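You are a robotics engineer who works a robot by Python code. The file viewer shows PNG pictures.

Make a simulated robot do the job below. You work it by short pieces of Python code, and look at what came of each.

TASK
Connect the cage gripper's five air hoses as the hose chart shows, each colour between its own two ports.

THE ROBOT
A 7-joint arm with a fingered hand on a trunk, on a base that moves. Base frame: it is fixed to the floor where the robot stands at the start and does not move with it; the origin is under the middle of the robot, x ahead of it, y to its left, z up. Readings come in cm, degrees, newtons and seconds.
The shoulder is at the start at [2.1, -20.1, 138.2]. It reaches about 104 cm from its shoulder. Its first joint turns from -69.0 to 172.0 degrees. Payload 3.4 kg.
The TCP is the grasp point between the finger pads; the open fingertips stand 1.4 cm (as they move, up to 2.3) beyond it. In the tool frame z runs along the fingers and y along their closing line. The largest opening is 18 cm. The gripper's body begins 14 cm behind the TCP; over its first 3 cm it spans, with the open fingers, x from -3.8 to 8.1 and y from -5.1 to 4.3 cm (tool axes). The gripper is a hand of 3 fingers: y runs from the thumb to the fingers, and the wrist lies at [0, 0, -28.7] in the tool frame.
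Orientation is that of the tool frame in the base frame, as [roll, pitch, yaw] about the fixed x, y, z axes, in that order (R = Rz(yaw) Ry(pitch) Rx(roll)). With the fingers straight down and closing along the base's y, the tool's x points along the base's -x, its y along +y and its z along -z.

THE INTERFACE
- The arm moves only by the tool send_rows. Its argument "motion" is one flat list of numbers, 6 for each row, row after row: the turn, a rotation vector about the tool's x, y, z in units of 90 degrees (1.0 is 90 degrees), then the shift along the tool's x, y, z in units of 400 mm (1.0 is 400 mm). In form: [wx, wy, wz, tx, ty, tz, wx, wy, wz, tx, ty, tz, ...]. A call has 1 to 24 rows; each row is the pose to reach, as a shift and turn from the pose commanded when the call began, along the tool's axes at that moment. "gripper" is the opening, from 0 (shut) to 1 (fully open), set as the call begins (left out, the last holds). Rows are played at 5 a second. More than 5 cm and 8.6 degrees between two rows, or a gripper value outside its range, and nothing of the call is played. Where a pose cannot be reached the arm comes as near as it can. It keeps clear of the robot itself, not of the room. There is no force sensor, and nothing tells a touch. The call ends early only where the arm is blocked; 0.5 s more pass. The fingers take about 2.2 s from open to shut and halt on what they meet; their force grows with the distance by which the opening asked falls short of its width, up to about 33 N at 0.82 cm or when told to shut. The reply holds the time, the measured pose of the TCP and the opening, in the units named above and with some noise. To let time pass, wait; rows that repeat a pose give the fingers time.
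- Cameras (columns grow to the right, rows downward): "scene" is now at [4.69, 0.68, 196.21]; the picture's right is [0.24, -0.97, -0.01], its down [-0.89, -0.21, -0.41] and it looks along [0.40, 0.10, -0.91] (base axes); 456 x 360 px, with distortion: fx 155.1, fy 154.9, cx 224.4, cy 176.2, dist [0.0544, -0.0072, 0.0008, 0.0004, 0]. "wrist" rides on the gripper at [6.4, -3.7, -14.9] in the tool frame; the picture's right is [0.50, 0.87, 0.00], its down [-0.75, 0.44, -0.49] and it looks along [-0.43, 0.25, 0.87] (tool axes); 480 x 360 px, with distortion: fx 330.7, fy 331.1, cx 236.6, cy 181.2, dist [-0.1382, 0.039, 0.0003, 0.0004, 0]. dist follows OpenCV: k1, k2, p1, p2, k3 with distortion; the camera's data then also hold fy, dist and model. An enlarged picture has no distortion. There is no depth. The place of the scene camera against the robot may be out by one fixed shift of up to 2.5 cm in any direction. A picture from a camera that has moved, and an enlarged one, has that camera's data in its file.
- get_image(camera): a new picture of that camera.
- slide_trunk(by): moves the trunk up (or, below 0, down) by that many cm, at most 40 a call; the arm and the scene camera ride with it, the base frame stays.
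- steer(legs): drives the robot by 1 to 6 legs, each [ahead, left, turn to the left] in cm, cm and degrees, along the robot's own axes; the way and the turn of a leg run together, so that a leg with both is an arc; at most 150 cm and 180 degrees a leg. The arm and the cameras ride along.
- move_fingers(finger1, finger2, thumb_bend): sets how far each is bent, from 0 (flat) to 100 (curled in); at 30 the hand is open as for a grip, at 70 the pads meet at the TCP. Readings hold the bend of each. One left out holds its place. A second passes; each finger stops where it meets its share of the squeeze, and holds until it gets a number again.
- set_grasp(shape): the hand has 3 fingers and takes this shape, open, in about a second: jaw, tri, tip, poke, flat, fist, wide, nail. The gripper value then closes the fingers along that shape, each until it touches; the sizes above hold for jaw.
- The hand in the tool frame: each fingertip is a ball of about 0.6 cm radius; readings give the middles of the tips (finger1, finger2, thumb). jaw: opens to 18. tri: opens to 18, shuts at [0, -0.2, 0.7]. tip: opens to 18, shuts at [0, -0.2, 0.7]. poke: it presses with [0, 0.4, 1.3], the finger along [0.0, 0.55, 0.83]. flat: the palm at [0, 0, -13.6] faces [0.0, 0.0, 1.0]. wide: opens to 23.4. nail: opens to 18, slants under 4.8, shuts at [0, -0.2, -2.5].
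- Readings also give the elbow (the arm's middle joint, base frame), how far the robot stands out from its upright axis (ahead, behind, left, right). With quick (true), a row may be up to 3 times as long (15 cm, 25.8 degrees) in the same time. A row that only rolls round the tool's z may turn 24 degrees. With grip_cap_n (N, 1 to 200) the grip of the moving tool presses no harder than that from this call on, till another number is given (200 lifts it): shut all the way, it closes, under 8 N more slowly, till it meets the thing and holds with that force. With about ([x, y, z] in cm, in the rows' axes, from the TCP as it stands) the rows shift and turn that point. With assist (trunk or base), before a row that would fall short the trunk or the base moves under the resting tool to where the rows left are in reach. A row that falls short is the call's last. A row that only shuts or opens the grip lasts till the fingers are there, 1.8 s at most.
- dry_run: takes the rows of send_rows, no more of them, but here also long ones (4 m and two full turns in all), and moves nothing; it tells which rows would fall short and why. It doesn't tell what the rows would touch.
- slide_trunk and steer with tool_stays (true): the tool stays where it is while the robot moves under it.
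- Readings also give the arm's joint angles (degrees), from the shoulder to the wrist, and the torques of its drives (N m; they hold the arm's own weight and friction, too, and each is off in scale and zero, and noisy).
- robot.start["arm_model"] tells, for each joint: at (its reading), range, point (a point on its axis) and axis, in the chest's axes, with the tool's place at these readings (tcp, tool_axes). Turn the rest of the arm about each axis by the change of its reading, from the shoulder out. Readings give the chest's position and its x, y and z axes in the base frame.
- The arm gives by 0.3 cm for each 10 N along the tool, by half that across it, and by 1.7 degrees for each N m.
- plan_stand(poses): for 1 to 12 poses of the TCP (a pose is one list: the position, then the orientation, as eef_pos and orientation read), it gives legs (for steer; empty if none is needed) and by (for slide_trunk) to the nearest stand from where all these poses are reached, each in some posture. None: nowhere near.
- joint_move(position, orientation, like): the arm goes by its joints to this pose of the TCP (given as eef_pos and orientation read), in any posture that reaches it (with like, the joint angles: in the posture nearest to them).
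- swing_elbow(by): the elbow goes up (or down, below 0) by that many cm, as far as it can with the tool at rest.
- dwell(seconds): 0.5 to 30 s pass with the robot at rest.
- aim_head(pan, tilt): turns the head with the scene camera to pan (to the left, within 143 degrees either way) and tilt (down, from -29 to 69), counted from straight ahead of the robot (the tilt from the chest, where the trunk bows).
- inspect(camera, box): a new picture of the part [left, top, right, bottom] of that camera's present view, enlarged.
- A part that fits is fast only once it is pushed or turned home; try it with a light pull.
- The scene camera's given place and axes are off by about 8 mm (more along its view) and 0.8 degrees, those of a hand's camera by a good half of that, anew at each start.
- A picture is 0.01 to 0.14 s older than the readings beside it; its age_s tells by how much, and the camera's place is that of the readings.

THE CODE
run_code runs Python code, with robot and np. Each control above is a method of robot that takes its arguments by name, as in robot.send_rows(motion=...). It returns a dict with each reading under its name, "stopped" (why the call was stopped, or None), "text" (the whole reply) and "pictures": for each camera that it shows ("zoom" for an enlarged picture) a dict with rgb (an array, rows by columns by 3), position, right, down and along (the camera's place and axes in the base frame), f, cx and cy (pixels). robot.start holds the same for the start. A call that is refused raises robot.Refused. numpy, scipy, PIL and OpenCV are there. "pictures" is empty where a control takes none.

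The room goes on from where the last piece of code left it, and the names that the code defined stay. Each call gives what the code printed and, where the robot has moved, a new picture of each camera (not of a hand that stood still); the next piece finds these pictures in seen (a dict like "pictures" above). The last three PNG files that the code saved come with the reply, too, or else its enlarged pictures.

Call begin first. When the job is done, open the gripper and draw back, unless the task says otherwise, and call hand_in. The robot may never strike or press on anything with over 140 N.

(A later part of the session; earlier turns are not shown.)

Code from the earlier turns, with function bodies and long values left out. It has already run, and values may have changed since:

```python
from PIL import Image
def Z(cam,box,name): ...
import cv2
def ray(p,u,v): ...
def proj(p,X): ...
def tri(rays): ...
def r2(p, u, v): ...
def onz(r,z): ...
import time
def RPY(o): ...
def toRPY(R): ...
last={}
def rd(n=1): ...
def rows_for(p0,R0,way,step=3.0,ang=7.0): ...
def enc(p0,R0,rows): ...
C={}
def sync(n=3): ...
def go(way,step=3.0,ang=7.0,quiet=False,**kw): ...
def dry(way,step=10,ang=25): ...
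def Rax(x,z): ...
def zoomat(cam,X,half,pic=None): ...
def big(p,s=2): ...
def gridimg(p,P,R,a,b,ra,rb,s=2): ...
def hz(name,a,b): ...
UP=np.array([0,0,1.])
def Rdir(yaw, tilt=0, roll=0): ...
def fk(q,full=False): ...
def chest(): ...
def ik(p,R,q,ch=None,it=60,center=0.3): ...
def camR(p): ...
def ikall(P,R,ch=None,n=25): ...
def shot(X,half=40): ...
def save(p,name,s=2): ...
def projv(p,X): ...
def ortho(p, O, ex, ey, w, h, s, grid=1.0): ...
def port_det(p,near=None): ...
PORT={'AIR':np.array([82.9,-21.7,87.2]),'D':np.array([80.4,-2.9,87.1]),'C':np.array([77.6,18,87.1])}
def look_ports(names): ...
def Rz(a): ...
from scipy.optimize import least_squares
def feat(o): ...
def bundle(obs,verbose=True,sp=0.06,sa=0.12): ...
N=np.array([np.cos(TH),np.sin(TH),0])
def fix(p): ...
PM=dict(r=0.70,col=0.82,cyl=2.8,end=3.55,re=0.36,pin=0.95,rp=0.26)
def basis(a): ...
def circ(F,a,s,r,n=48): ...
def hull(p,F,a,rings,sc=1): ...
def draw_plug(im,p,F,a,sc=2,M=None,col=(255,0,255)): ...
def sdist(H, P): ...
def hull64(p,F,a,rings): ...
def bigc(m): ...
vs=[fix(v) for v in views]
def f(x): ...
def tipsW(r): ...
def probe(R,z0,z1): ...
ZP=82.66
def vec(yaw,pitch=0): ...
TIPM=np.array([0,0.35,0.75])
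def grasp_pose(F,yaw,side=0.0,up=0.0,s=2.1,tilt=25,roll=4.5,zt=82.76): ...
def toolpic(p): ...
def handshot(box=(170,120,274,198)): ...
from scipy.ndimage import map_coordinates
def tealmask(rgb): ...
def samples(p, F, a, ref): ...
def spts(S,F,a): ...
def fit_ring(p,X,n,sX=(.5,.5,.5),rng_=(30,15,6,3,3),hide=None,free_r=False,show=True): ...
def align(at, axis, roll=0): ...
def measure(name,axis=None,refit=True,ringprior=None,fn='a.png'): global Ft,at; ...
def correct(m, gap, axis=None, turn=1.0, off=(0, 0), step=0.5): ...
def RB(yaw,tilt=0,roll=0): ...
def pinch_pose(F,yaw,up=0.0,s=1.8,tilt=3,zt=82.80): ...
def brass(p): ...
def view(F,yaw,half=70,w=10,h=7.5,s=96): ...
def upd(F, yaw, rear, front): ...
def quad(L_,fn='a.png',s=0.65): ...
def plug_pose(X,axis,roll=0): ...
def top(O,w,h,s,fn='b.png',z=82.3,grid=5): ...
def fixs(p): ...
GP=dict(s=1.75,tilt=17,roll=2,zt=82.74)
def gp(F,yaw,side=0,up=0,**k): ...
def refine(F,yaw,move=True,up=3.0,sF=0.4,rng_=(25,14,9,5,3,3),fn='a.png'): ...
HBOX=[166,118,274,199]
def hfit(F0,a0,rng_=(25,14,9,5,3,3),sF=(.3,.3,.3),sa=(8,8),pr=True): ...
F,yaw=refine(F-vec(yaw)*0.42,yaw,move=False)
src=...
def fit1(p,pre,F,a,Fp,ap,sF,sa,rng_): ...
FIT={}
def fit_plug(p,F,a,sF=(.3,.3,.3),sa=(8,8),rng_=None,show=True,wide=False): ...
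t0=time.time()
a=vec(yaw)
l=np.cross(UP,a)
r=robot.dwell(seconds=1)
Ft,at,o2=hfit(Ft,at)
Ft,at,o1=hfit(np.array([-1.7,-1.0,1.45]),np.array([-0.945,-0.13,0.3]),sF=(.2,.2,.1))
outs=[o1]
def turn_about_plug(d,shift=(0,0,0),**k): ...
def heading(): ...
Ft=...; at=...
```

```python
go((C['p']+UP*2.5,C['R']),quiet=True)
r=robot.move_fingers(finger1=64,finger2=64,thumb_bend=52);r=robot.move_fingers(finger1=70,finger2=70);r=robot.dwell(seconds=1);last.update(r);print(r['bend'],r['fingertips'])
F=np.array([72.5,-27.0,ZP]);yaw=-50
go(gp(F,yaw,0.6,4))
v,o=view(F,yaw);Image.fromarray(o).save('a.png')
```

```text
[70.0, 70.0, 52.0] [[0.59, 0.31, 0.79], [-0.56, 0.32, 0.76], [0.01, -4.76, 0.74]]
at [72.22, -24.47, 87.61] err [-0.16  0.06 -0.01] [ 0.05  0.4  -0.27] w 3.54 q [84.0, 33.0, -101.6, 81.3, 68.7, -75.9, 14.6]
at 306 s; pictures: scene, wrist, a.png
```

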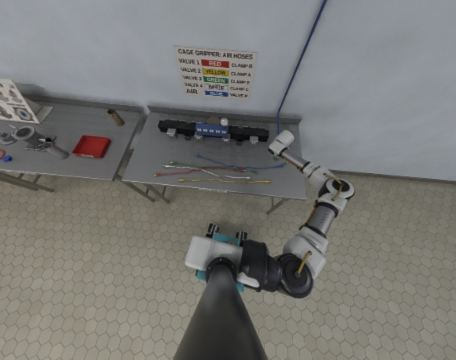

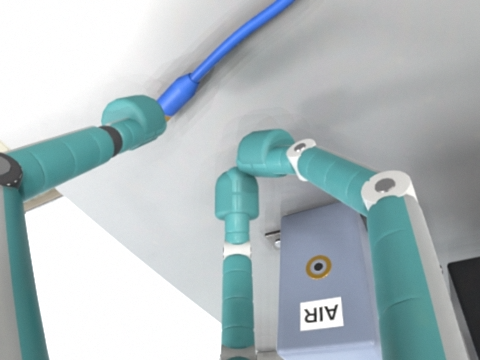

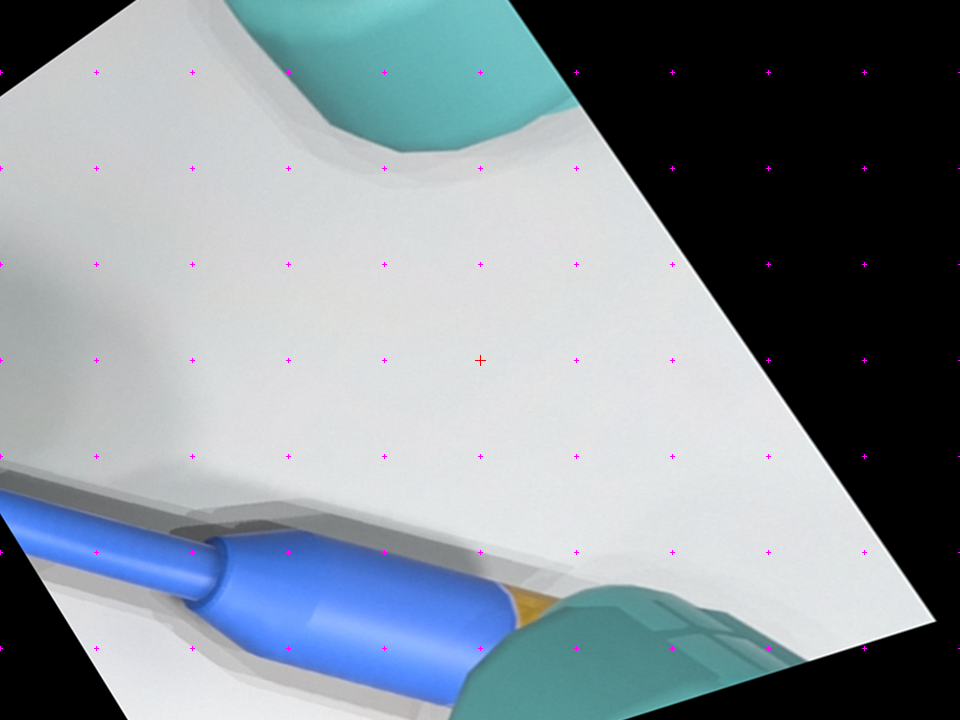

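```python
F,yaw=upd(F,yaw,(203,572),(538,656))
GP.update(s=1.6,tilt=17,roll=4,zt=82.74)
F,yaw=refine(F,yaw,fn='b.png')
def fingers(wait=0.5,**k):
    r=robot.move_fingers(**k);r=robot.dwell(seconds=wait);last.update(r);return r
def descend(F,yaw,sc=1.85):
    global Ft,at
    fingers(thumb_bend=58)
    go(gp(F,yaw,0.3,0.8),quiet=True);go(gp(F,yaw,0.3,0.15),quiet=True);robot.dwell(seconds=0.5)
    Ft,at,o=hfit(C['R'].T@(F-C['p']),C['R'].T@vec(yaw),sF=(.2,.2,.08),sa=(3,1))
    a=C['R']@at;a[2]=0;a/=np.linalg.norm(a);l=np.cross(UP,a)
    M=C['R']@(TIPM-Ft);ds=-M@a-sc;dl=M@l-1.2
    print('shift',ds,dl);sh=a*ds-l*dl
    go((C['p']+sh-UP*0.12,C['R']),quiet=True);Ft=Ft-C['R'].T@(sh-UP*0.12)
    return o
o0=descend(F,yaw);print(last['joint torques'])
fingers(thumb_bend=63);print(last['bend'],last['fingertips']);Ft,at,o1=hfit(Ft,at,sF=(.2,.2,.08));print(last['joint torques'])
for i in range(2):
    go((C['p']-UP*0.12,C['R']),quiet=True);print(last['joint torques'],tipsW(last)[:,2])
Ft,at,o2=hfit(Ft,at,sF=(.2,.2,.15))
quad([o0,o1,o2])
```

```text
fit: n 182 inl 169 score 209 sd [0.01 0.01 0.02] [0.1  0.21]
F [ 70.57 -29.51  82.58] yaw -64.5 change [ 0.04 -0.06 -0.08] -0.4
fit: n 178 inl 172 score 215 sd [0.01 0.01 0.03] [0.09 0.23]
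  Ft [-1.59 -1.24  1.56] yaw -0.0 tilt 17.7 | tips s [2.31 1.22 1.78] left [ 1.55  1.56 -2.27] up [0.08 0.46 0.28]
shift -0.0962584136066984 0.3656199759886727
[22.18, 1.9, 6.9, -1.27, -0.38, -0.27, -0.2]
[70.0, 70.0, 64.0] [[0.63, 0.3, 0.52], [-0.55, 0.27, 0.61], [0.05, -1.99, 0.74]]
fit: n 100 inl 96 score 128 sd [0.03 0.01 0.05] [0.11 0.32]
  Ft [-1.69 -0.71  1.49] yaw 2.4 tilt 18.0 | tips s [2.46 1.32 1.94] left [ 1.11  1.03 -1.21] up [0.22 0.5  0.16]
[22.62, 2.09, 7.36, -1.65, -0.9, 0.05, -0.17]
[22.23, 1.17, 7.05, -0.69, -0.74, 0.1, -0.09] [83.03 83.28 82.84]
[20.54, 3.26, 6.41, -1.41, -0.53, 0.08, -0.13] [82.76 83.01 82.8 ]
fit: n 102 inl 93 score 129 sd [0.03 0.01 0.07] [0.13 0.4 ]
  Ft [-1.8  -0.76  1.58] yaw -0.6 tilt 17.4 | tips s [2.56 1.22 2.01] left [ 1.13  1.07 -1.24] up [0.04 0.3  0.25]
at 315 s; pictures: scene, wrist, b.png, a.png
```

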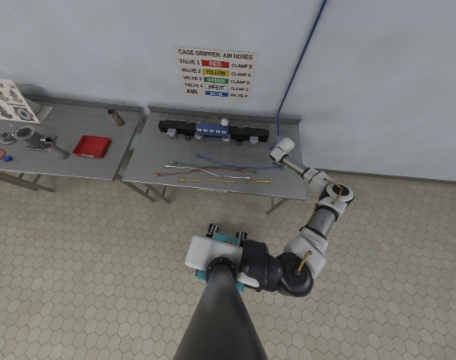

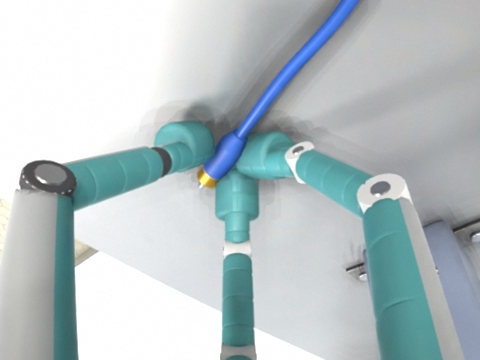

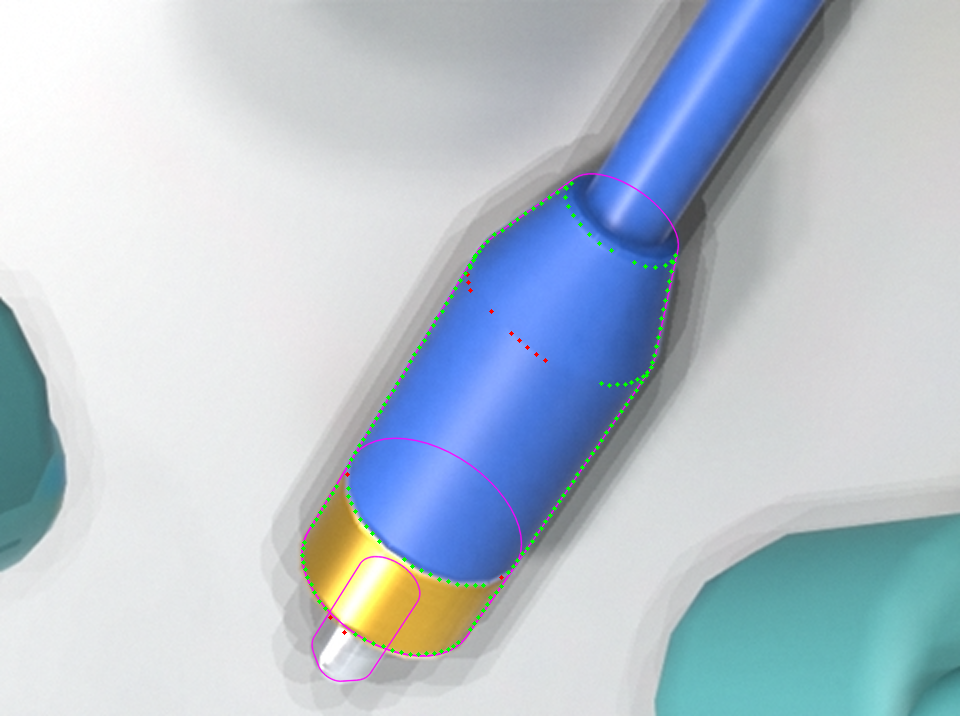

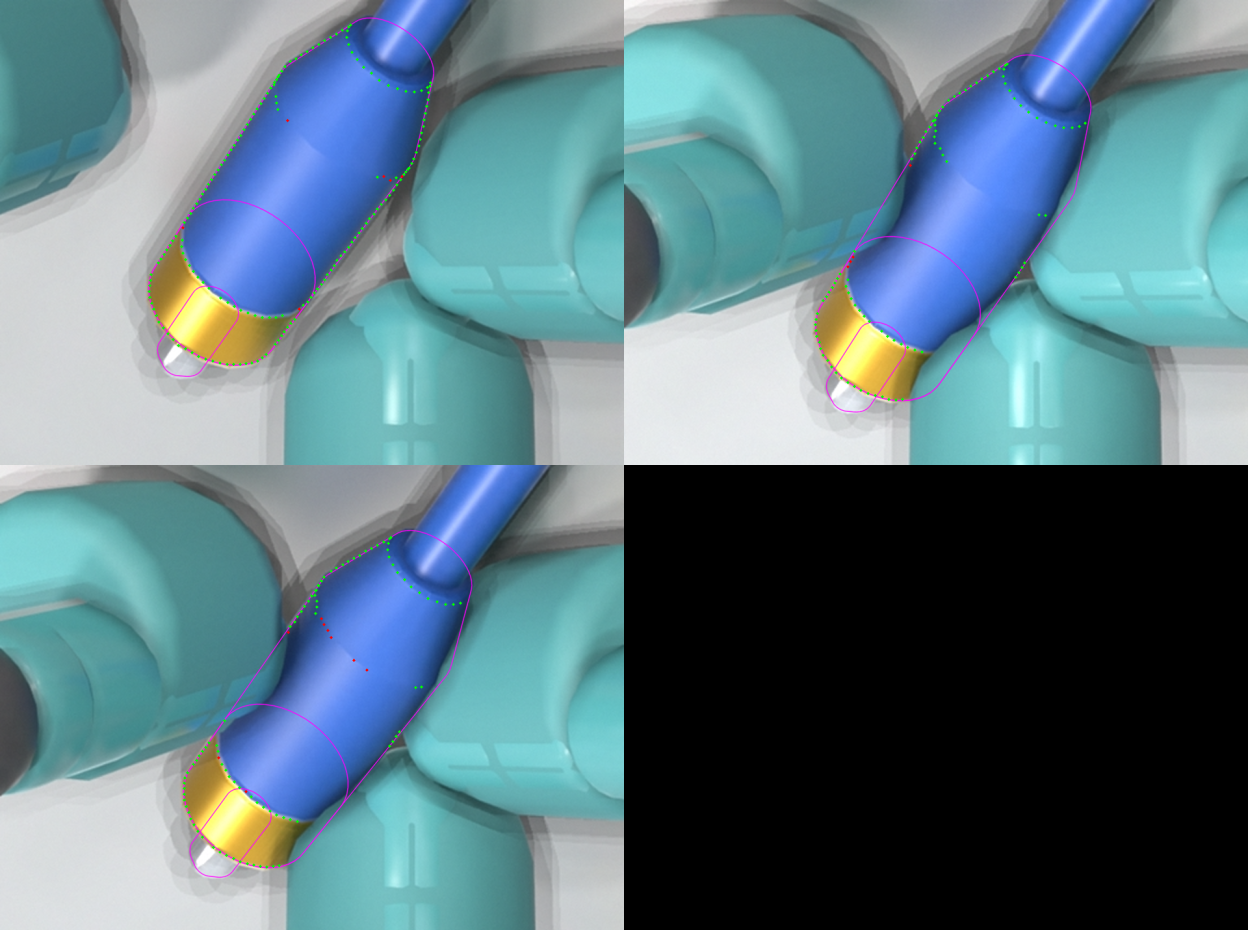

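```python
print(last['fingertips'],last['bend'])
go((C['p']+UP*0.12,C['R']),quiet=True);print(last['fingertips'],last['joint torques'])
fingers(thumb_bend=65);print(last['bend'],last['fingertips']);Ft,at,o0=hfit(Ft,at,sF=(.2,.2,.1))
go((C['p']+UP*1.5,C['R']),step=0.4,quiet=True);print(last['fingertips'],last['joint torques']);Ft,at,o1=hfit(Ft,at,sF=(.2,.2,.1))
outs=[o0,o1]
for i in range(4):
    turn_about_plug(15,(-1.0,1.0,0));robot.dwell(seconds=2);Ft,at,o=hfit(Ft,at,sF=(.2,.2,.1));outs.append(o);print(heading(),last['fingertips'])
    if FIT['score']<50: break
quad(outs,s=0.55)
```

```text
[[0.62, 0.39, 0.78], [-0.74, 0.32, 0.93], [0.05, -1.99, 0.74]] [70.0, 69.0, 64.0]
[[0.76, 0.43, 0.63], [-0.51, 0.39, 0.69], [0.05, -1.99, 0.74]] [21.95, 2.15, 7.33, -0.9, -0.8, 0.22, -0.1]
[70.0, 70.0, 65.0] [[0.76, 0.17, 0.63], [-0.54, 0.46, 0.69], [0.09, -1.98, 0.81]]
fit: n 102 inl 93 score 123 sd [0.03 0.01 0.06] [0.12 0.37]
  Ft [-1.69 -0.57  1.58] yaw 6.5 tilt 16.4 | tips s [2.53 1.24 2.07] left [ 1.01  1.15 -1.2 ] up [0.25 0.57 0.2 ]
[[0.41, 0.47, 0.73], [-0.75, 0.27, 0.67], [-0.01, -1.88, 0.66]] [23.86, 2.07, 7.99, -0.97, -0.95, -0.18, -0.25]
fit: n 105 inl 86 score 94 sd [0.03 0.01 0.07] [0.22 0.42]
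  Ft [-1.78 -0.77  1.44] yaw -0.3 tilt 14.8 | tips s [2.31 1.2  1.91] left [ 1.23  1.04 -1.12] up [0.13 0.48 0.3 ]
fit: n 95 inl 92 score 125 sd [0.03 0.01 0.06] [0.15 0.4 ]
  Ft [-1.81 -0.81  1.52] yaw -5.0 tilt 16.8 | tips s [2.46 1.35 1.88] left [ 1.08  0.98 -1.22] up [0.09 0.48 0.33]
[-54.29  -0.19] [[0.41, 0.47, 0.73], [-0.75, 0.27, 0.67], [-0.01, -1.88, 0.66]]
fit: n 98 inl 92 score 123 sd [0.03 0.01 0.06] [0.15 0.41]
  Ft [-1.83 -0.82  1.56] yaw -5.5 tilt 16.4 | tips s [2.49 1.39 1.9 ] left [ 1.07  0.98 -1.23] up [0.13 0.52 0.38]
[-39.81   0.11] [[0.41, 0.47, 0.73], [-0.75, 0.27, 0.67], [-0.01, -1.88, 0.66]]
fit: n 101 inl 91 score 122 sd [0.03 0.01 0.06] [0.15 0.42]
  Ft [-1.85 -0.83  1.56] yaw -6.2 tilt 15.7 | tips s [2.52 1.41 1.89] left [ 1.06  0.98 -1.24] up [0.16 0.53 0.4 ]
[-25.48   0.79] [[0.41, 0.47, 0.73], [-0.75, 0.27, 0.67], [-0.01, -1.88, 0.66]]
fit: n 97 inl 91 score 123 sd [0.03 0.01 0.06] [0.15 0.42]
  Ft [-1.88 -0.85  1.62] yaw -6.7 tilt 15.6 | tips s [2.58 1.46 1.93] left [ 1.04  0.98 -1.24] up [0.2  0.58 0.46]
[-11.     0.81] [[0.41, 0.47, 0.73], [-0.75, 0.27, 0.67], [-0.01, -1.88, 0.66]]
at 333 s; pictures: scene, wrist, a.png
```

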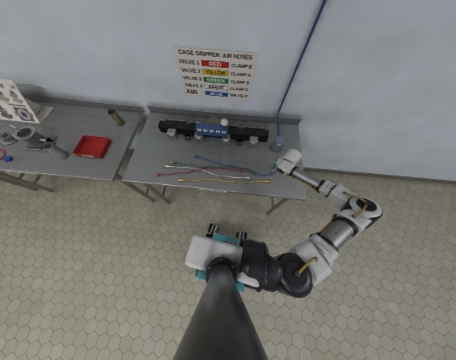

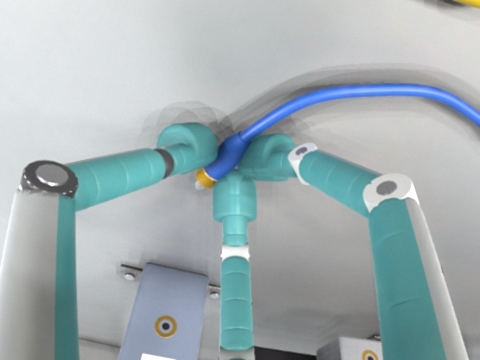

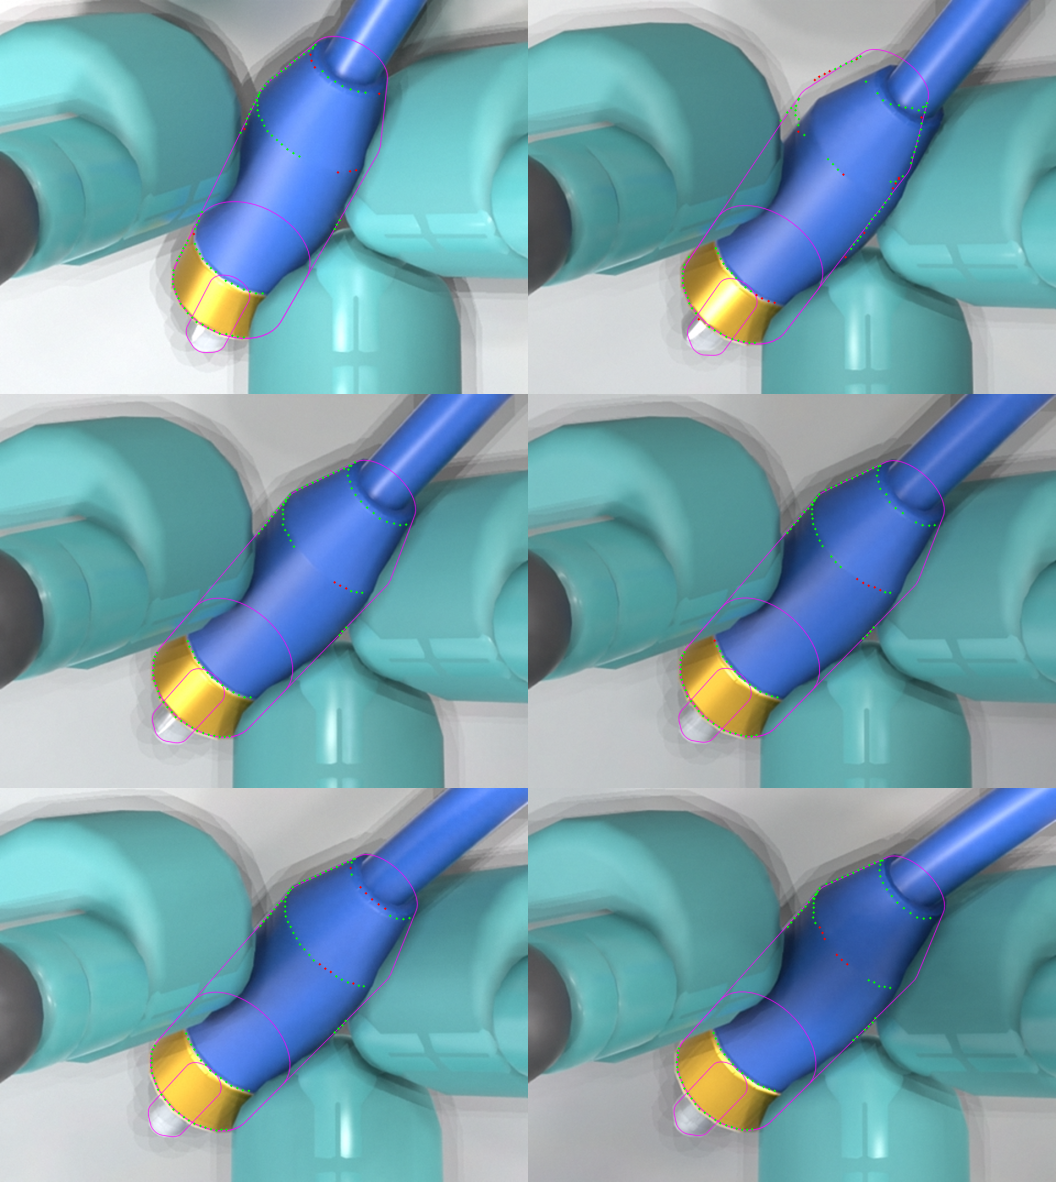

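```python
hs=[handshot(HBOX)]
for i in range(3):
    r=robot.dwell(seconds=2);hs.append(handshot(HBOX));print(r['t'])
def shiftof(h0,h1,box):
    x0,y0,x1,y1=box;g=lambda h:cv2.cvtColor(h['rgb'],cv2.COLOR_RGB2GRAY).astype(np.float32)
    T=g(h0)[y0:y1,x0:x1];M=np.array([[1,0,x0],[0,1,y0]],np.float32)
    _,M=cv2.findTransformECC(T,g(h1),M,cv2.MOTION_TRANSLATION);return M[:,2]-[x0,y0]
for h in hs[1:]: print(shiftof(hs[0],h,(125,205,190,300)),shiftof(hs[0],h,(260,50,350,110)),shiftof(hs[0],h,(20,20,200,150)))
Ft,at,o=hfit(Ft,at,sF=(.2,.2,.1));Image.fromarray(o).save('a.png')
```

```text
335.3
337.3
339.3
[-0.01  0.02] [0.01 0.  ] [0.06 0.18]
[-0.02  0.  ] [ 0.02 -0.01] [0.06 0.17]
[-0.04  0.  ] [0.02 0.02] [0.06 0.18]
fit: n 98 inl 94 score 124 sd [0.03 0.01 0.06] [0.15 0.41]
  Ft [-1.9  -0.84  1.64] yaw -6.7 tilt 15.5 | tips s [2.6  1.48 1.95] left [ 1.03  0.97 -1.25] up [0.23 0.6  0.48]
at 339 s; pictures: scene, wrist, a.png
```

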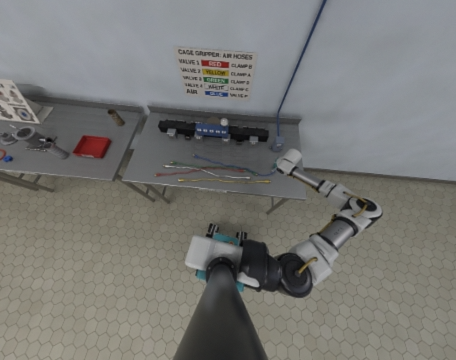

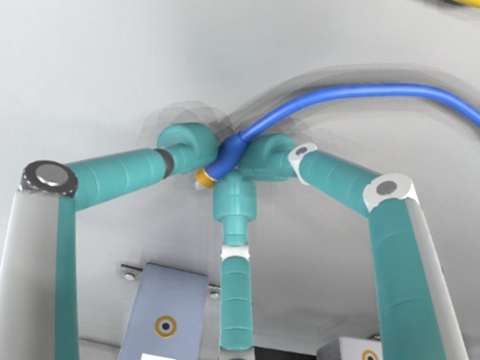

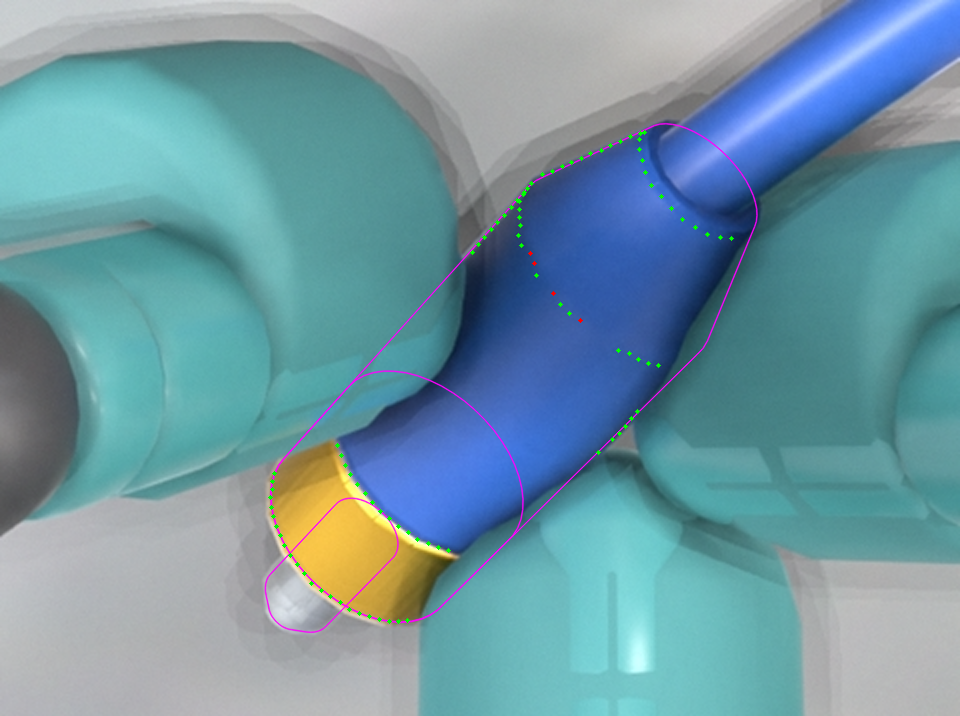

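```python
Fb=np.array([67.06,-17.01,82.66]);ab=vec(-86.7);rs=[]
for v in vs:
    F1,a1,_=fit_plug(v,Fb,ab,sF=(2,2,2),sa=(10,10));Mid=F1-a1*1.6;d=Mid-v['position'];rs.append((v['position'],d/np.linalg.norm(d),np.linalg.norm(d)));print(F1,a1)
X,e=tri([r_[:2] for r_ in rs]);print(X,e,[round(r_[2]/((X-r_[0])@r_[1]),4) for r_ in rs])
F1,a1,_=fit_plug(toolpic(hs[-1]),Ft,at,sF=(2,2,2),sa=(10,10));print(F1,a1)
```

```text
fit: n 182 inl 168 score 215 sd [0.01 0.02 0.04] [0.17 0.67]
[ 67.09 -17.08  82.43] [ 0.05 -1.    0.01]
fit: n 183 inl 178 score 227 sd [0.01 0.01 0.04] [0.26 0.68]
[ 67.19 -17.05  82.48] [ 0.06 -1.   -0.01]
fit: n 204 inl 179 score 226 sd [0.01 0.02 0.04] [0.13 0.33]
[ 67.04 -16.96  82.43] [ 0.06 -1.   -0.02]
fit: n 193 inl 177 score 228 sd [0.01 0.02 0.04] [0.14 0.39]
[ 67.06 -16.91  82.52] [ 0.05 -1.   -0.03]
[ 66.98 -15.42  82.69] [0.023706971263544974, 0.07145054596177883, 0.07492791045744744, 0.06161800614656995] [np.float64(1.0137), np.float64(1.0099), np.float64(1.0101), np.float64(1.007)]
fit: n 102 inl 92 score 124 sd [0.03 0.01 0.07] [0.15 0.48]
[-1.93 -0.83  1.7 ] [-0.96 -0.11  0.26]
at 339 s; pictures: none, as the robot has not moved
```

```python
for k in ('r','col','cyl','end','re'): PM[k]*=0.99
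PM['pin']=0.92
Ft,at,o=hfit(Ft,at,sF=(1,1,1))
def measure(name,axis=None,refit=True,ringprior=None,fn='a.png',sF=(.3,.3,.3)):
    global Ft,at
    axis=N if axis is None else axis
    r=robot.dwell(seconds=0.5);last.update(r)
    r=robot.inspect(camera='wrist',box=HBOX);raw=r['pictures']['zoom'];hp=toolpic(raw)
    if refit:
        F1,a1,o1=fit_plug(hp,Ft,at,sF=sF,sa=(6,6));print('  plug moved in hand',F1-Ft,np.degrees(a1-at),'tips',last['fingertips'])
        if FIT['score']<40: Image.fromarray(o1).save(fn);raise RuntimeError('plug not found in the hand')
        Ft,at=F1,a1
    else: o1=draw_plug(big(hp),hp,Ft,at)
    w=fix(raw);Rw=camR(w)@camR(hp).T;pw=w['position']-Rw@hp['position']   # measured tool pose
    Xt=Rw.T@(PORT[name]-pw);nt=Rw.T@axis
    wp=toolpic(robot.start['pictures']['wrist']);u,v=proj(wp,Xt)
    rp=toolpic(robot.inspect(camera='wrist',box=[float(u-40),float(v-30),float(u+40),float(v+30)])['pictures']['zoom'])
    Xr,o2,ninl=fit_ring(rp,Xt,nt,hide=(Ft,at),sX=ringprior or (.4,.4,.4))
    o2=draw_plug(o2,rp,Ft,at)
    Image.fromarray(np.hstack([cv2.resize(o1,None,fx=.7,fy=.7,interpolation=cv2.INTER_AREA)[:500],cv2.resize(o2,None,fx=.7,fy=.7,interpolation=cv2.INTER_AREA)[:500]])).save(fn)
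    B=np.array(basis(axis))
    d=B@(Rw@(Xr-Ft));d0=B@(Rw@(Xt-Ft));aw=B@(Rw@at)
    print('  port - collar (ahead,left,up): ring',d,' by map',d0,' plug dir (left,up) deg',np.degrees(aw[1:]),' port seen at',pw+Rw@Xr)
    return dict(d=d,d0=d0,aw=aw,Xr=Xr,X=pw+Rw@Xr,n=ninl,Rw=Rw,pw=pw,hp=hp,rp=rp)
go([plug_pose([72,-24.5,87],vec(-3)),plug_pose(PORT['AIR']-N*4,N)],step=1.0,ang=3)
m=measure('AIR')
```

```text
fit: n 105 inl 94 score 128 sd [0.03 0.01 0.07] [0.15 0.47]
  Ft [-1.84 -0.87  1.53] yaw -6.8 tilt 15.1 | tips s [2.52 1.4  1.87] left [ 1.06  1.   -1.22] up [0.15 0.51 0.39]
at [75.41, -22.39, 88.53] err [-0.05 -0.07  0.05] [-0.12  0.18 -0.23] w 0.81 q [86.6, 34.6, -103.3, 77.3, 79.8, -62.0, -57.6]
fit: n 90 inl 84 score 116 sd [0.03 0.01 0.06] [0.22 0.72]
  plug moved in hand [-0.07 -0.17 -0.39] [ -1.26  -4.62 -16.37] tips [[0.41, 0.37, 0.74], [-0.81, 0.18, 0.72], [-0.01, -1.88, 0.66]]
ring: n 144 inl 143 med 0.25 sd [0.02 0.   0.03] dri -0.000
  port - collar (ahead,left,up): ring [ 4.07  0.13 -0.31]  by map [ 4.07  0.1  -0.32]  plug dir (left,up) deg [-4.74 16.02]  port seen at [ 81.75 -22.03  87.51]
at 344 s; pictures: scene, wrist, a.png
```

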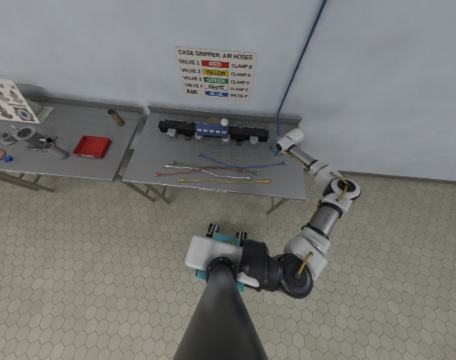

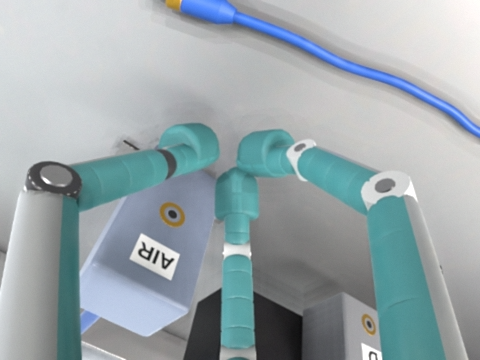

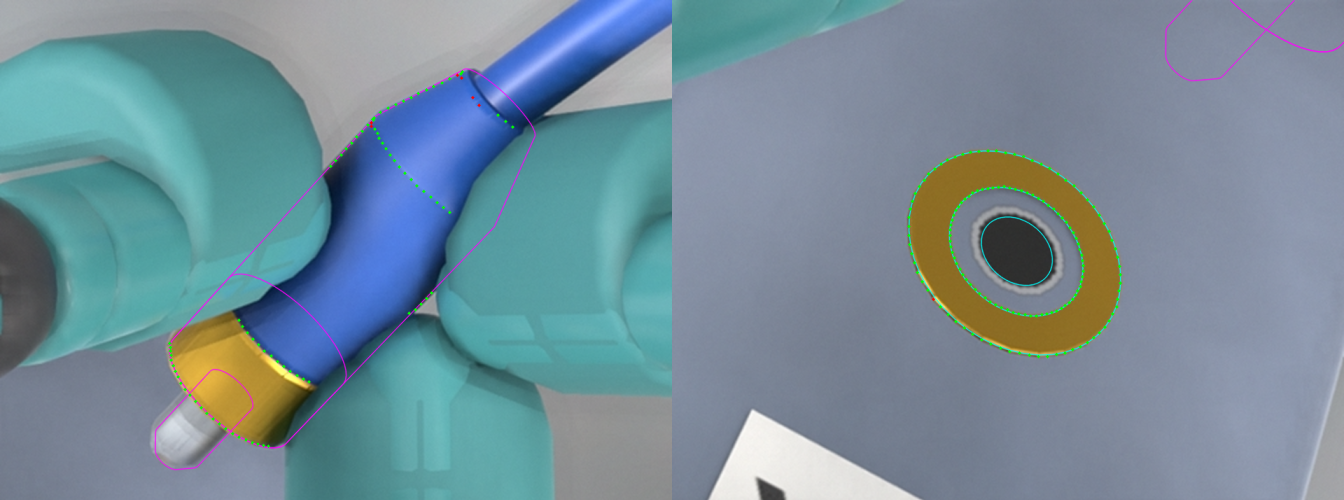

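```python
w=fix(seen['wrist']);A=onz(ray(w,236,15),ZP);B=onz(ray(w,170,-1),ZP);print(A,B)
d=B-A;yaw=np.degrees(np.arctan2(d[1],d[0]));F=A+vec(yaw)*3.6
go((C['p']-N*4+UP*3,C['R']),quiet=True)
fingers(finger1=58,finger2=58,thumb_bend=0,wait=1.5)
PP=dict(s=1.6,tilt=6,zt=82.85)
def pp(F,yaw,up=0,**k): return pinch_pose(F,yaw,up,**dict(PP,**k))
def hover(F,yaw,up=3.0):
    P,R=pp(F,yaw,up);go((P+np.cross(UP,vec(yaw))*1.2+vec(yaw)*0.5,R),quiet=True)
def refine(F,yaw,move=True,sF=0.4,fn='a.png'):
    if move: hover(F,yaw)
    robot.dwell(seconds=0.5)
    v=fix(shot(np.array(F)-vec(yaw)*1.5,56))
    F1,a1,out=fit_plug(v,F,vec(yaw),sF=(sF,sF,0.02),sa=(10,0.5),wide=True);Image.fromarray(out).save(fn)
    y1=np.degrees(np.arctan2(a1[1],a1[0]));print('F',F1,'yaw %.1f'%y1,'change',F1-F,'%.1f'%(y1-yaw));return F1,y1
go(pp(F-[1,0,0],yaw,7),quiet=True)
F,yaw=refine(F,yaw)
top([65,10],90,50,10);
```

```text
[ 71.7  -27.09  82.66] [ 73.64 -30.18  82.66]
fit: n 187 inl 177 score 223 sd [0.   0.01 0.02] [0.17 0.3 ]
F [ 73.45 -30.45  82.64] yaw -63.5 change [-0.16 -0.32 -0.02] -5.6
at 354 s; pictures: scene, wrist, a.png, b.png
```

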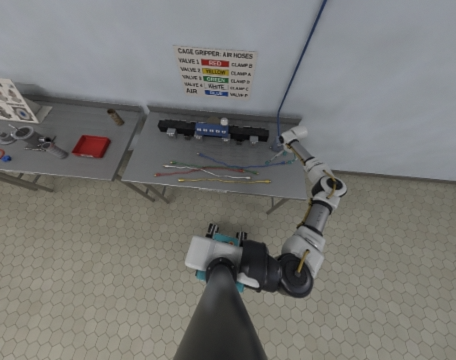

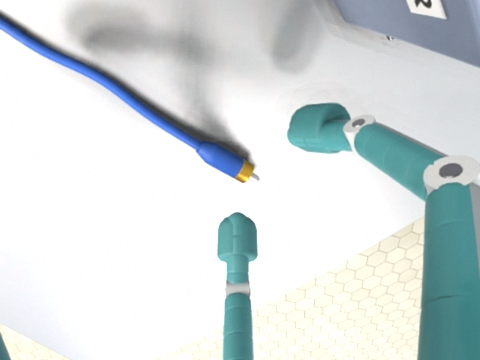

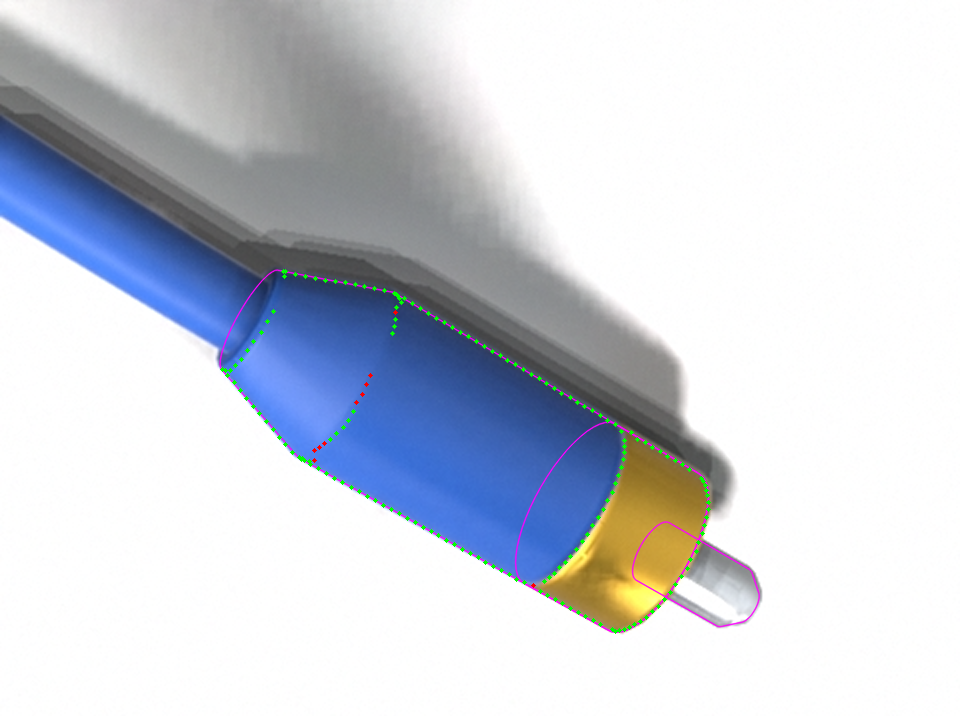

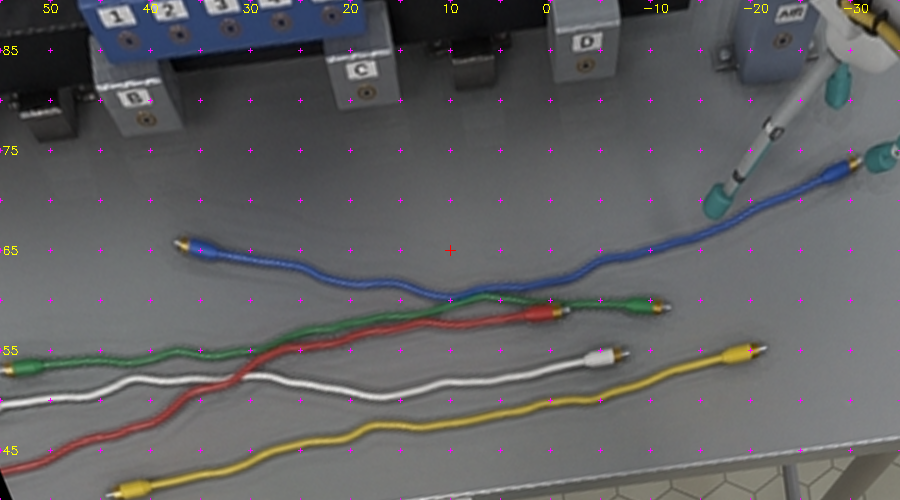

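```python
HBOX=[196,128,304,209]
def hfit(F0,a0,sF=(.4,.4,.4),sa=(8,8),pr=True,wide=False):
    hp=toolpic(handshot(HBOX));F1,a1,out=fit_plug(hp,F0,a0,sF=sF,sa=sa,show=False,wide=wide)
    T=np.array(last['fingertips'])[:2];d=T-F1;l=np.cross(a1,[0,0,1.]);l/=np.linalg.norm(l);u=np.cross(a1,l)
    if pr: print('  score %.0f'%FIT['score'],'Ft',F1,'yaw %.1f tilt %.1f'%(np.degrees(np.arctan2(a1[0],a1[1])),np.degrees(np.arcsin(a1[2]))),'| s',-d@a1,'left',d@l,'up',d@u,'tips',T.ravel())
    return F1,a1,out
def pinch(F,yaw,sc=1.55,b=73,low=0.15,open_=63):
    global Ft,at
    fingers(finger1=open_,finger2=open_)
    go(pp(F,yaw,1.5),quiet=True);go(pp(F,yaw,0.2),step=0.7,quiet=True);robot.dwell(seconds=0.5)
    Ft,at,o0=hfit(C['R'].T@(F-C['p']),C['R'].T@vec(yaw),sF=(.3,.3,.06),sa=(4,1))
    a=C['R']@at;a[2]=0;a/=np.linalg.norm(a);l=np.cross(UP,a)
    M=C['R']@(np.array([0,0.62,0.75])-Ft);sh=a*(-M@a-sc)-l*(M@l);print('shift',sh)
    go((C['p']+sh,C['R']),quiet=True);Ft=Ft-C['R'].T@sh
    fingers(finger1=66,finger2=66);t0=np.array(last['joint torques'])
    go((C['p']-UP*(0.2+low),C['R']),quiet=True);Ft=Ft+C['R'].T@UP*0.25;print('dtq',np.array(last['joint torques'])-t0,tipsW(last)[:,2])
    Ft,at,o1=hfit(Ft,at,sF=(.2,.2,.15))
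    fingers(finger1=b,finger2=b,wait=1);print(last['bend'])
    Ft,at,o2=hfit(Ft-[0,0.45,0.0],at,wide=True)
    return [o1,o2]
outs=pinch(F,yaw)
for dz in (1.5,2,2):
    go((C['p']+UP*dz,C['R']),step=0.5,quiet=True);robot.dwell(seconds=1);Ft,at,o=hfit(Ft,at)
    if dz==1.5: outs.append(o)
quad(outs+[o])
```

```text
score 211 Ft [-0.2   2.46  1.2 ] yaw 0.2 tilt 6.1 | s [1.45 1.49] left [ 2.17 -1.64] up [0.34 0.31] tips [ 1.97  1.05  0.71 -1.84  1.01  0.73]
shift [-0.03 -0.38  0.  ]
dtq [-1.13  0.5   0.15 -0.15 -0.08  0.11 -0.01] [82.83 82.8  83.44]
  score 179 Ft [0.03 2.11 0.8 ] yaw 0.0 tilt 6.0 | s [1.35 1.31] left [ 1.34 -1.48] up [-0.01 -0.05] tips [ 1.37  0.77  0.67 -1.45  0.8   0.71]
[68.0, 70.0, 0.0]
  score 155 Ft [0.01 1.18 0.69] yaw -8.8 tilt 5.3 | s [1.28 1.34] left [ 1.08 -1.  ] up [-0.17  0.08] tips [ 1.28  0.06  0.74 -0.78 -0.29  0.48]
  score 157 Ft [0.03 1.21 0.73] yaw -9.2 tilt 4.2 | s [1.33 1.36] left [ 1.05 -1.04] up [-0.11  0.15] tips [ 1.28  0.06  0.74 -0.78 -0.29  0.48]
  score 158 Ft [0.   1.21 0.74] yaw -10.3 tilt 3.2 | s [1.36 1.35] left [ 1.05 -1.04] up [-0.08  0.18] tips [ 1.28  0.06  0.74 -0.78 -0.29  0.48]
  score 158 Ft [-0.03  1.23  0.75] yaw -11.4 tilt 1.9 | s [1.36 1.35] left [ 1.05 -1.02] up [0.08 0.2 ] tips [ 1.26  0.1   0.62 -0.77 -0.29  0.5 ]
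at 373 s; pictures: scene, wrist, a.png
```

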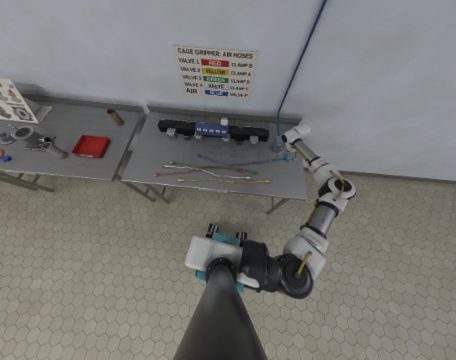

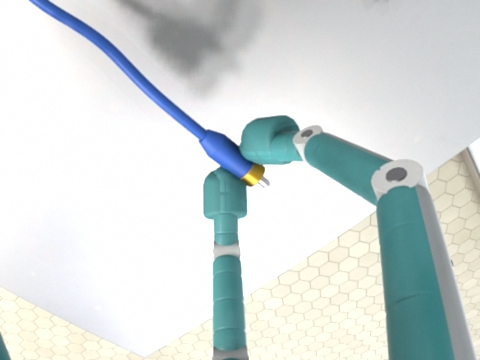

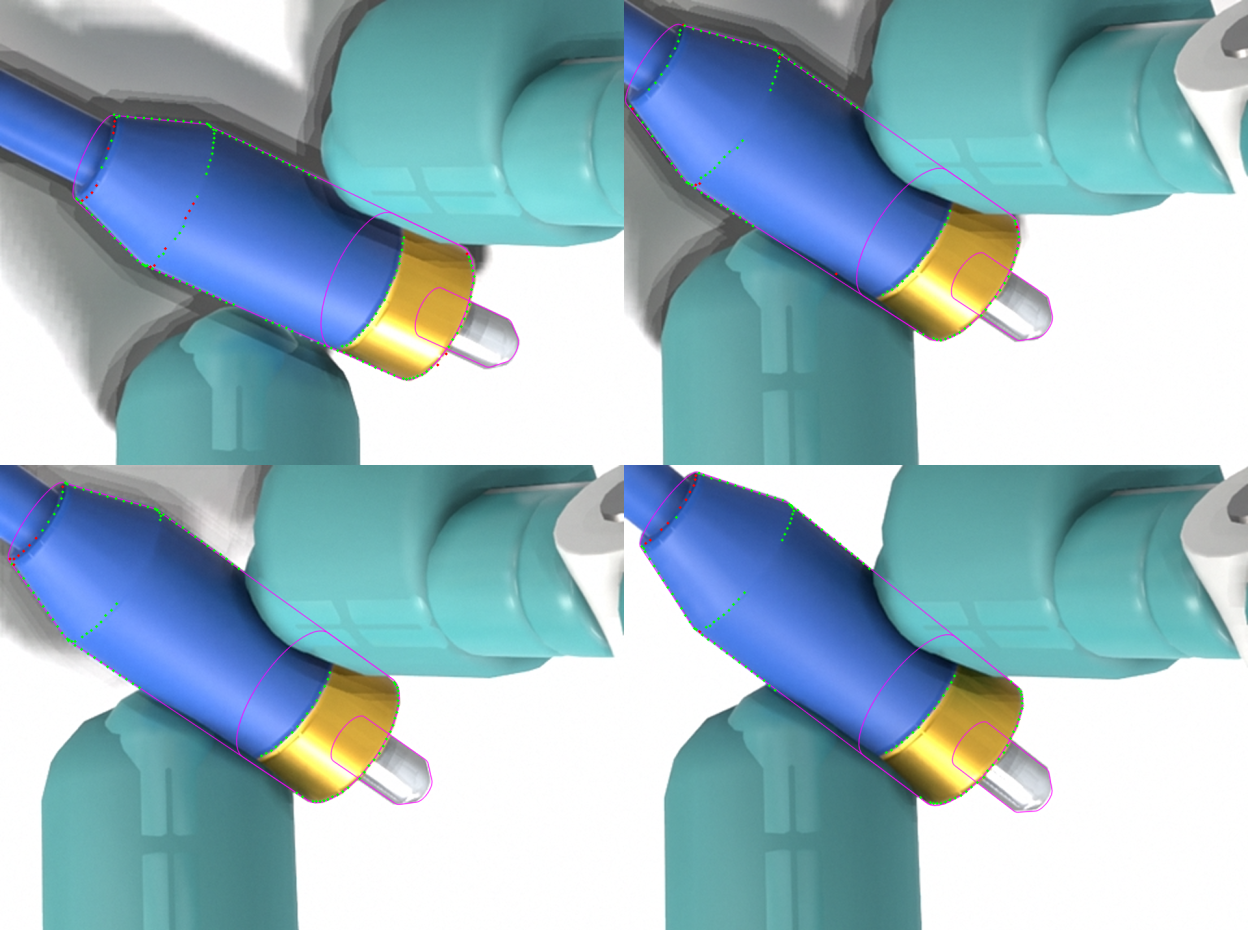

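```python
HBOX=[184,120,292,201]
go((C['p']-UP*3.5+np.array([-3,0,0]),C['R']),step=1,quiet=True)
Ft,at,o=hfit(Ft,at);print(heading(),C['p']+C['R']@Ft)
outs=[o]
for i in range(5):
    turn_about_plug(17,(-0.5,0.5,0));robot.dwell(seconds=2);Ft,at,o=hfit(Ft,at);outs.append(o);print(heading())
    if FIT['score']<60 or at[0]<-0.55: break
quad(outs,s=0.5)
top([65,10],90,50,10);
```

```text
score 159 Ft [-0.08  1.22  0.76] yaw -14.0 tilt 2.5 | s [1.42 1.31] left [ 1.03 -1.04] up [0.08 0.2 ] tips [ 1.26  0.1   0.62 -0.77 -0.29  0.5 ]
[-77.6    3.27] [ 69.85 -29.88  84.74]
  score 34 Ft [-1.26  0.74  0.17] yaw -38.5 tilt -8.7 | s [2.03 1.41] left [ 1.7  -0.27] up [-0.28 -0.07] tips [ 1.3   0.26  0.75 -0.61 -0.51  0.45]
[-85.76  13.38]
at 379 s; pictures: scene, wrist, a.png, b.png
```

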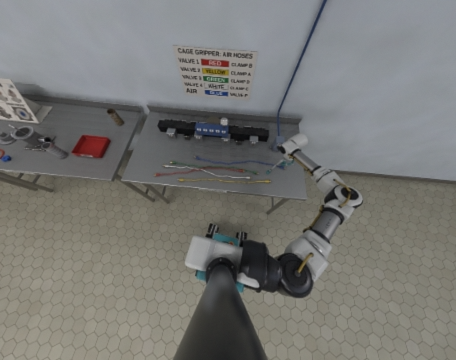

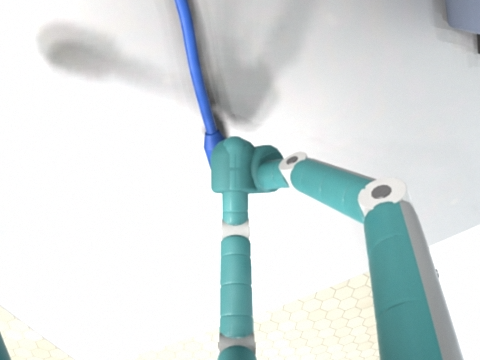

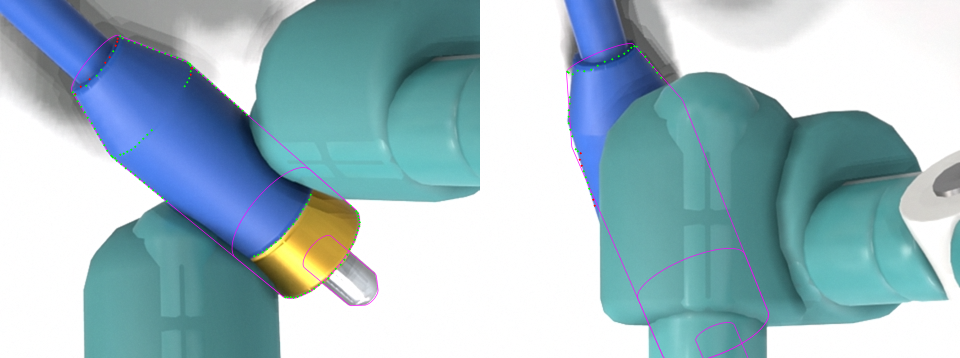

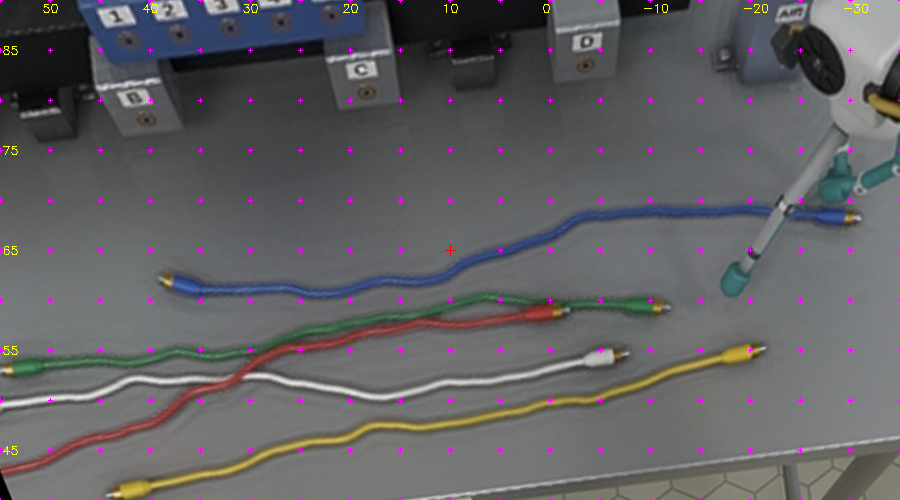

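```python
fingers(finger1=55,finger2=55)
go((C['p']+UP*4,C['R']),quiet=True)
fingers(finger1=70,finger2=70,thumb_bend=52,wait=1.5);print(last['fingertips'])
HBOX=[166,118,274,199]
def hover(F,yaw): go(gp(F,yaw,0.6,3.0),quiet=True)
def hfit(F0,a0,sF=(.4,.4,.4),sa=(8,8),pr=True,wide=False):
    hp=toolpic(handshot(HBOX));F1,a1,out=fit_plug(hp,F0,a0,sF=sF,sa=sa,show=False,wide=wide)
    T=np.array(last['fingertips']);d=T-F1;l=np.cross(a1,[0,0,1.]);l/=np.linalg.norm(l);u=np.cross(a1,l)
    if pr: print('  score %.0f'%FIT['score'],'Ft',F1,'yaw %.1f tilt %.1f'%(np.degrees(np.arctan2(a1[1],-a1[0])),np.degrees(np.arcsin(a1[2]))),'| s',-d@a1,'left',d@l,'up',d@u,'tips',T.ravel())
    return F1,a1,out
GP.update(s=1.75,tilt=18,roll=5,zt=82.74)
F=np.array([68.3,-30.7,ZP]);yaw=-92
go(gp(F,yaw,0.6,6),quiet=True)
F,yaw=refine(F,yaw)
```

```text
[[0.63, 0.4, 0.75], [-0.65, 0.26, 0.74], [0.05, -4.77, 0.69]]
fit: n 189 inl 171 score 214 sd [0.   0.01 0.02] [0.1  0.21]
F [ 68.06 -30.16  82.67] yaw -93.7 change [-0.24  0.54  0.01] -1.7
at 388 s; pictures: scene, wrist, a.png
```

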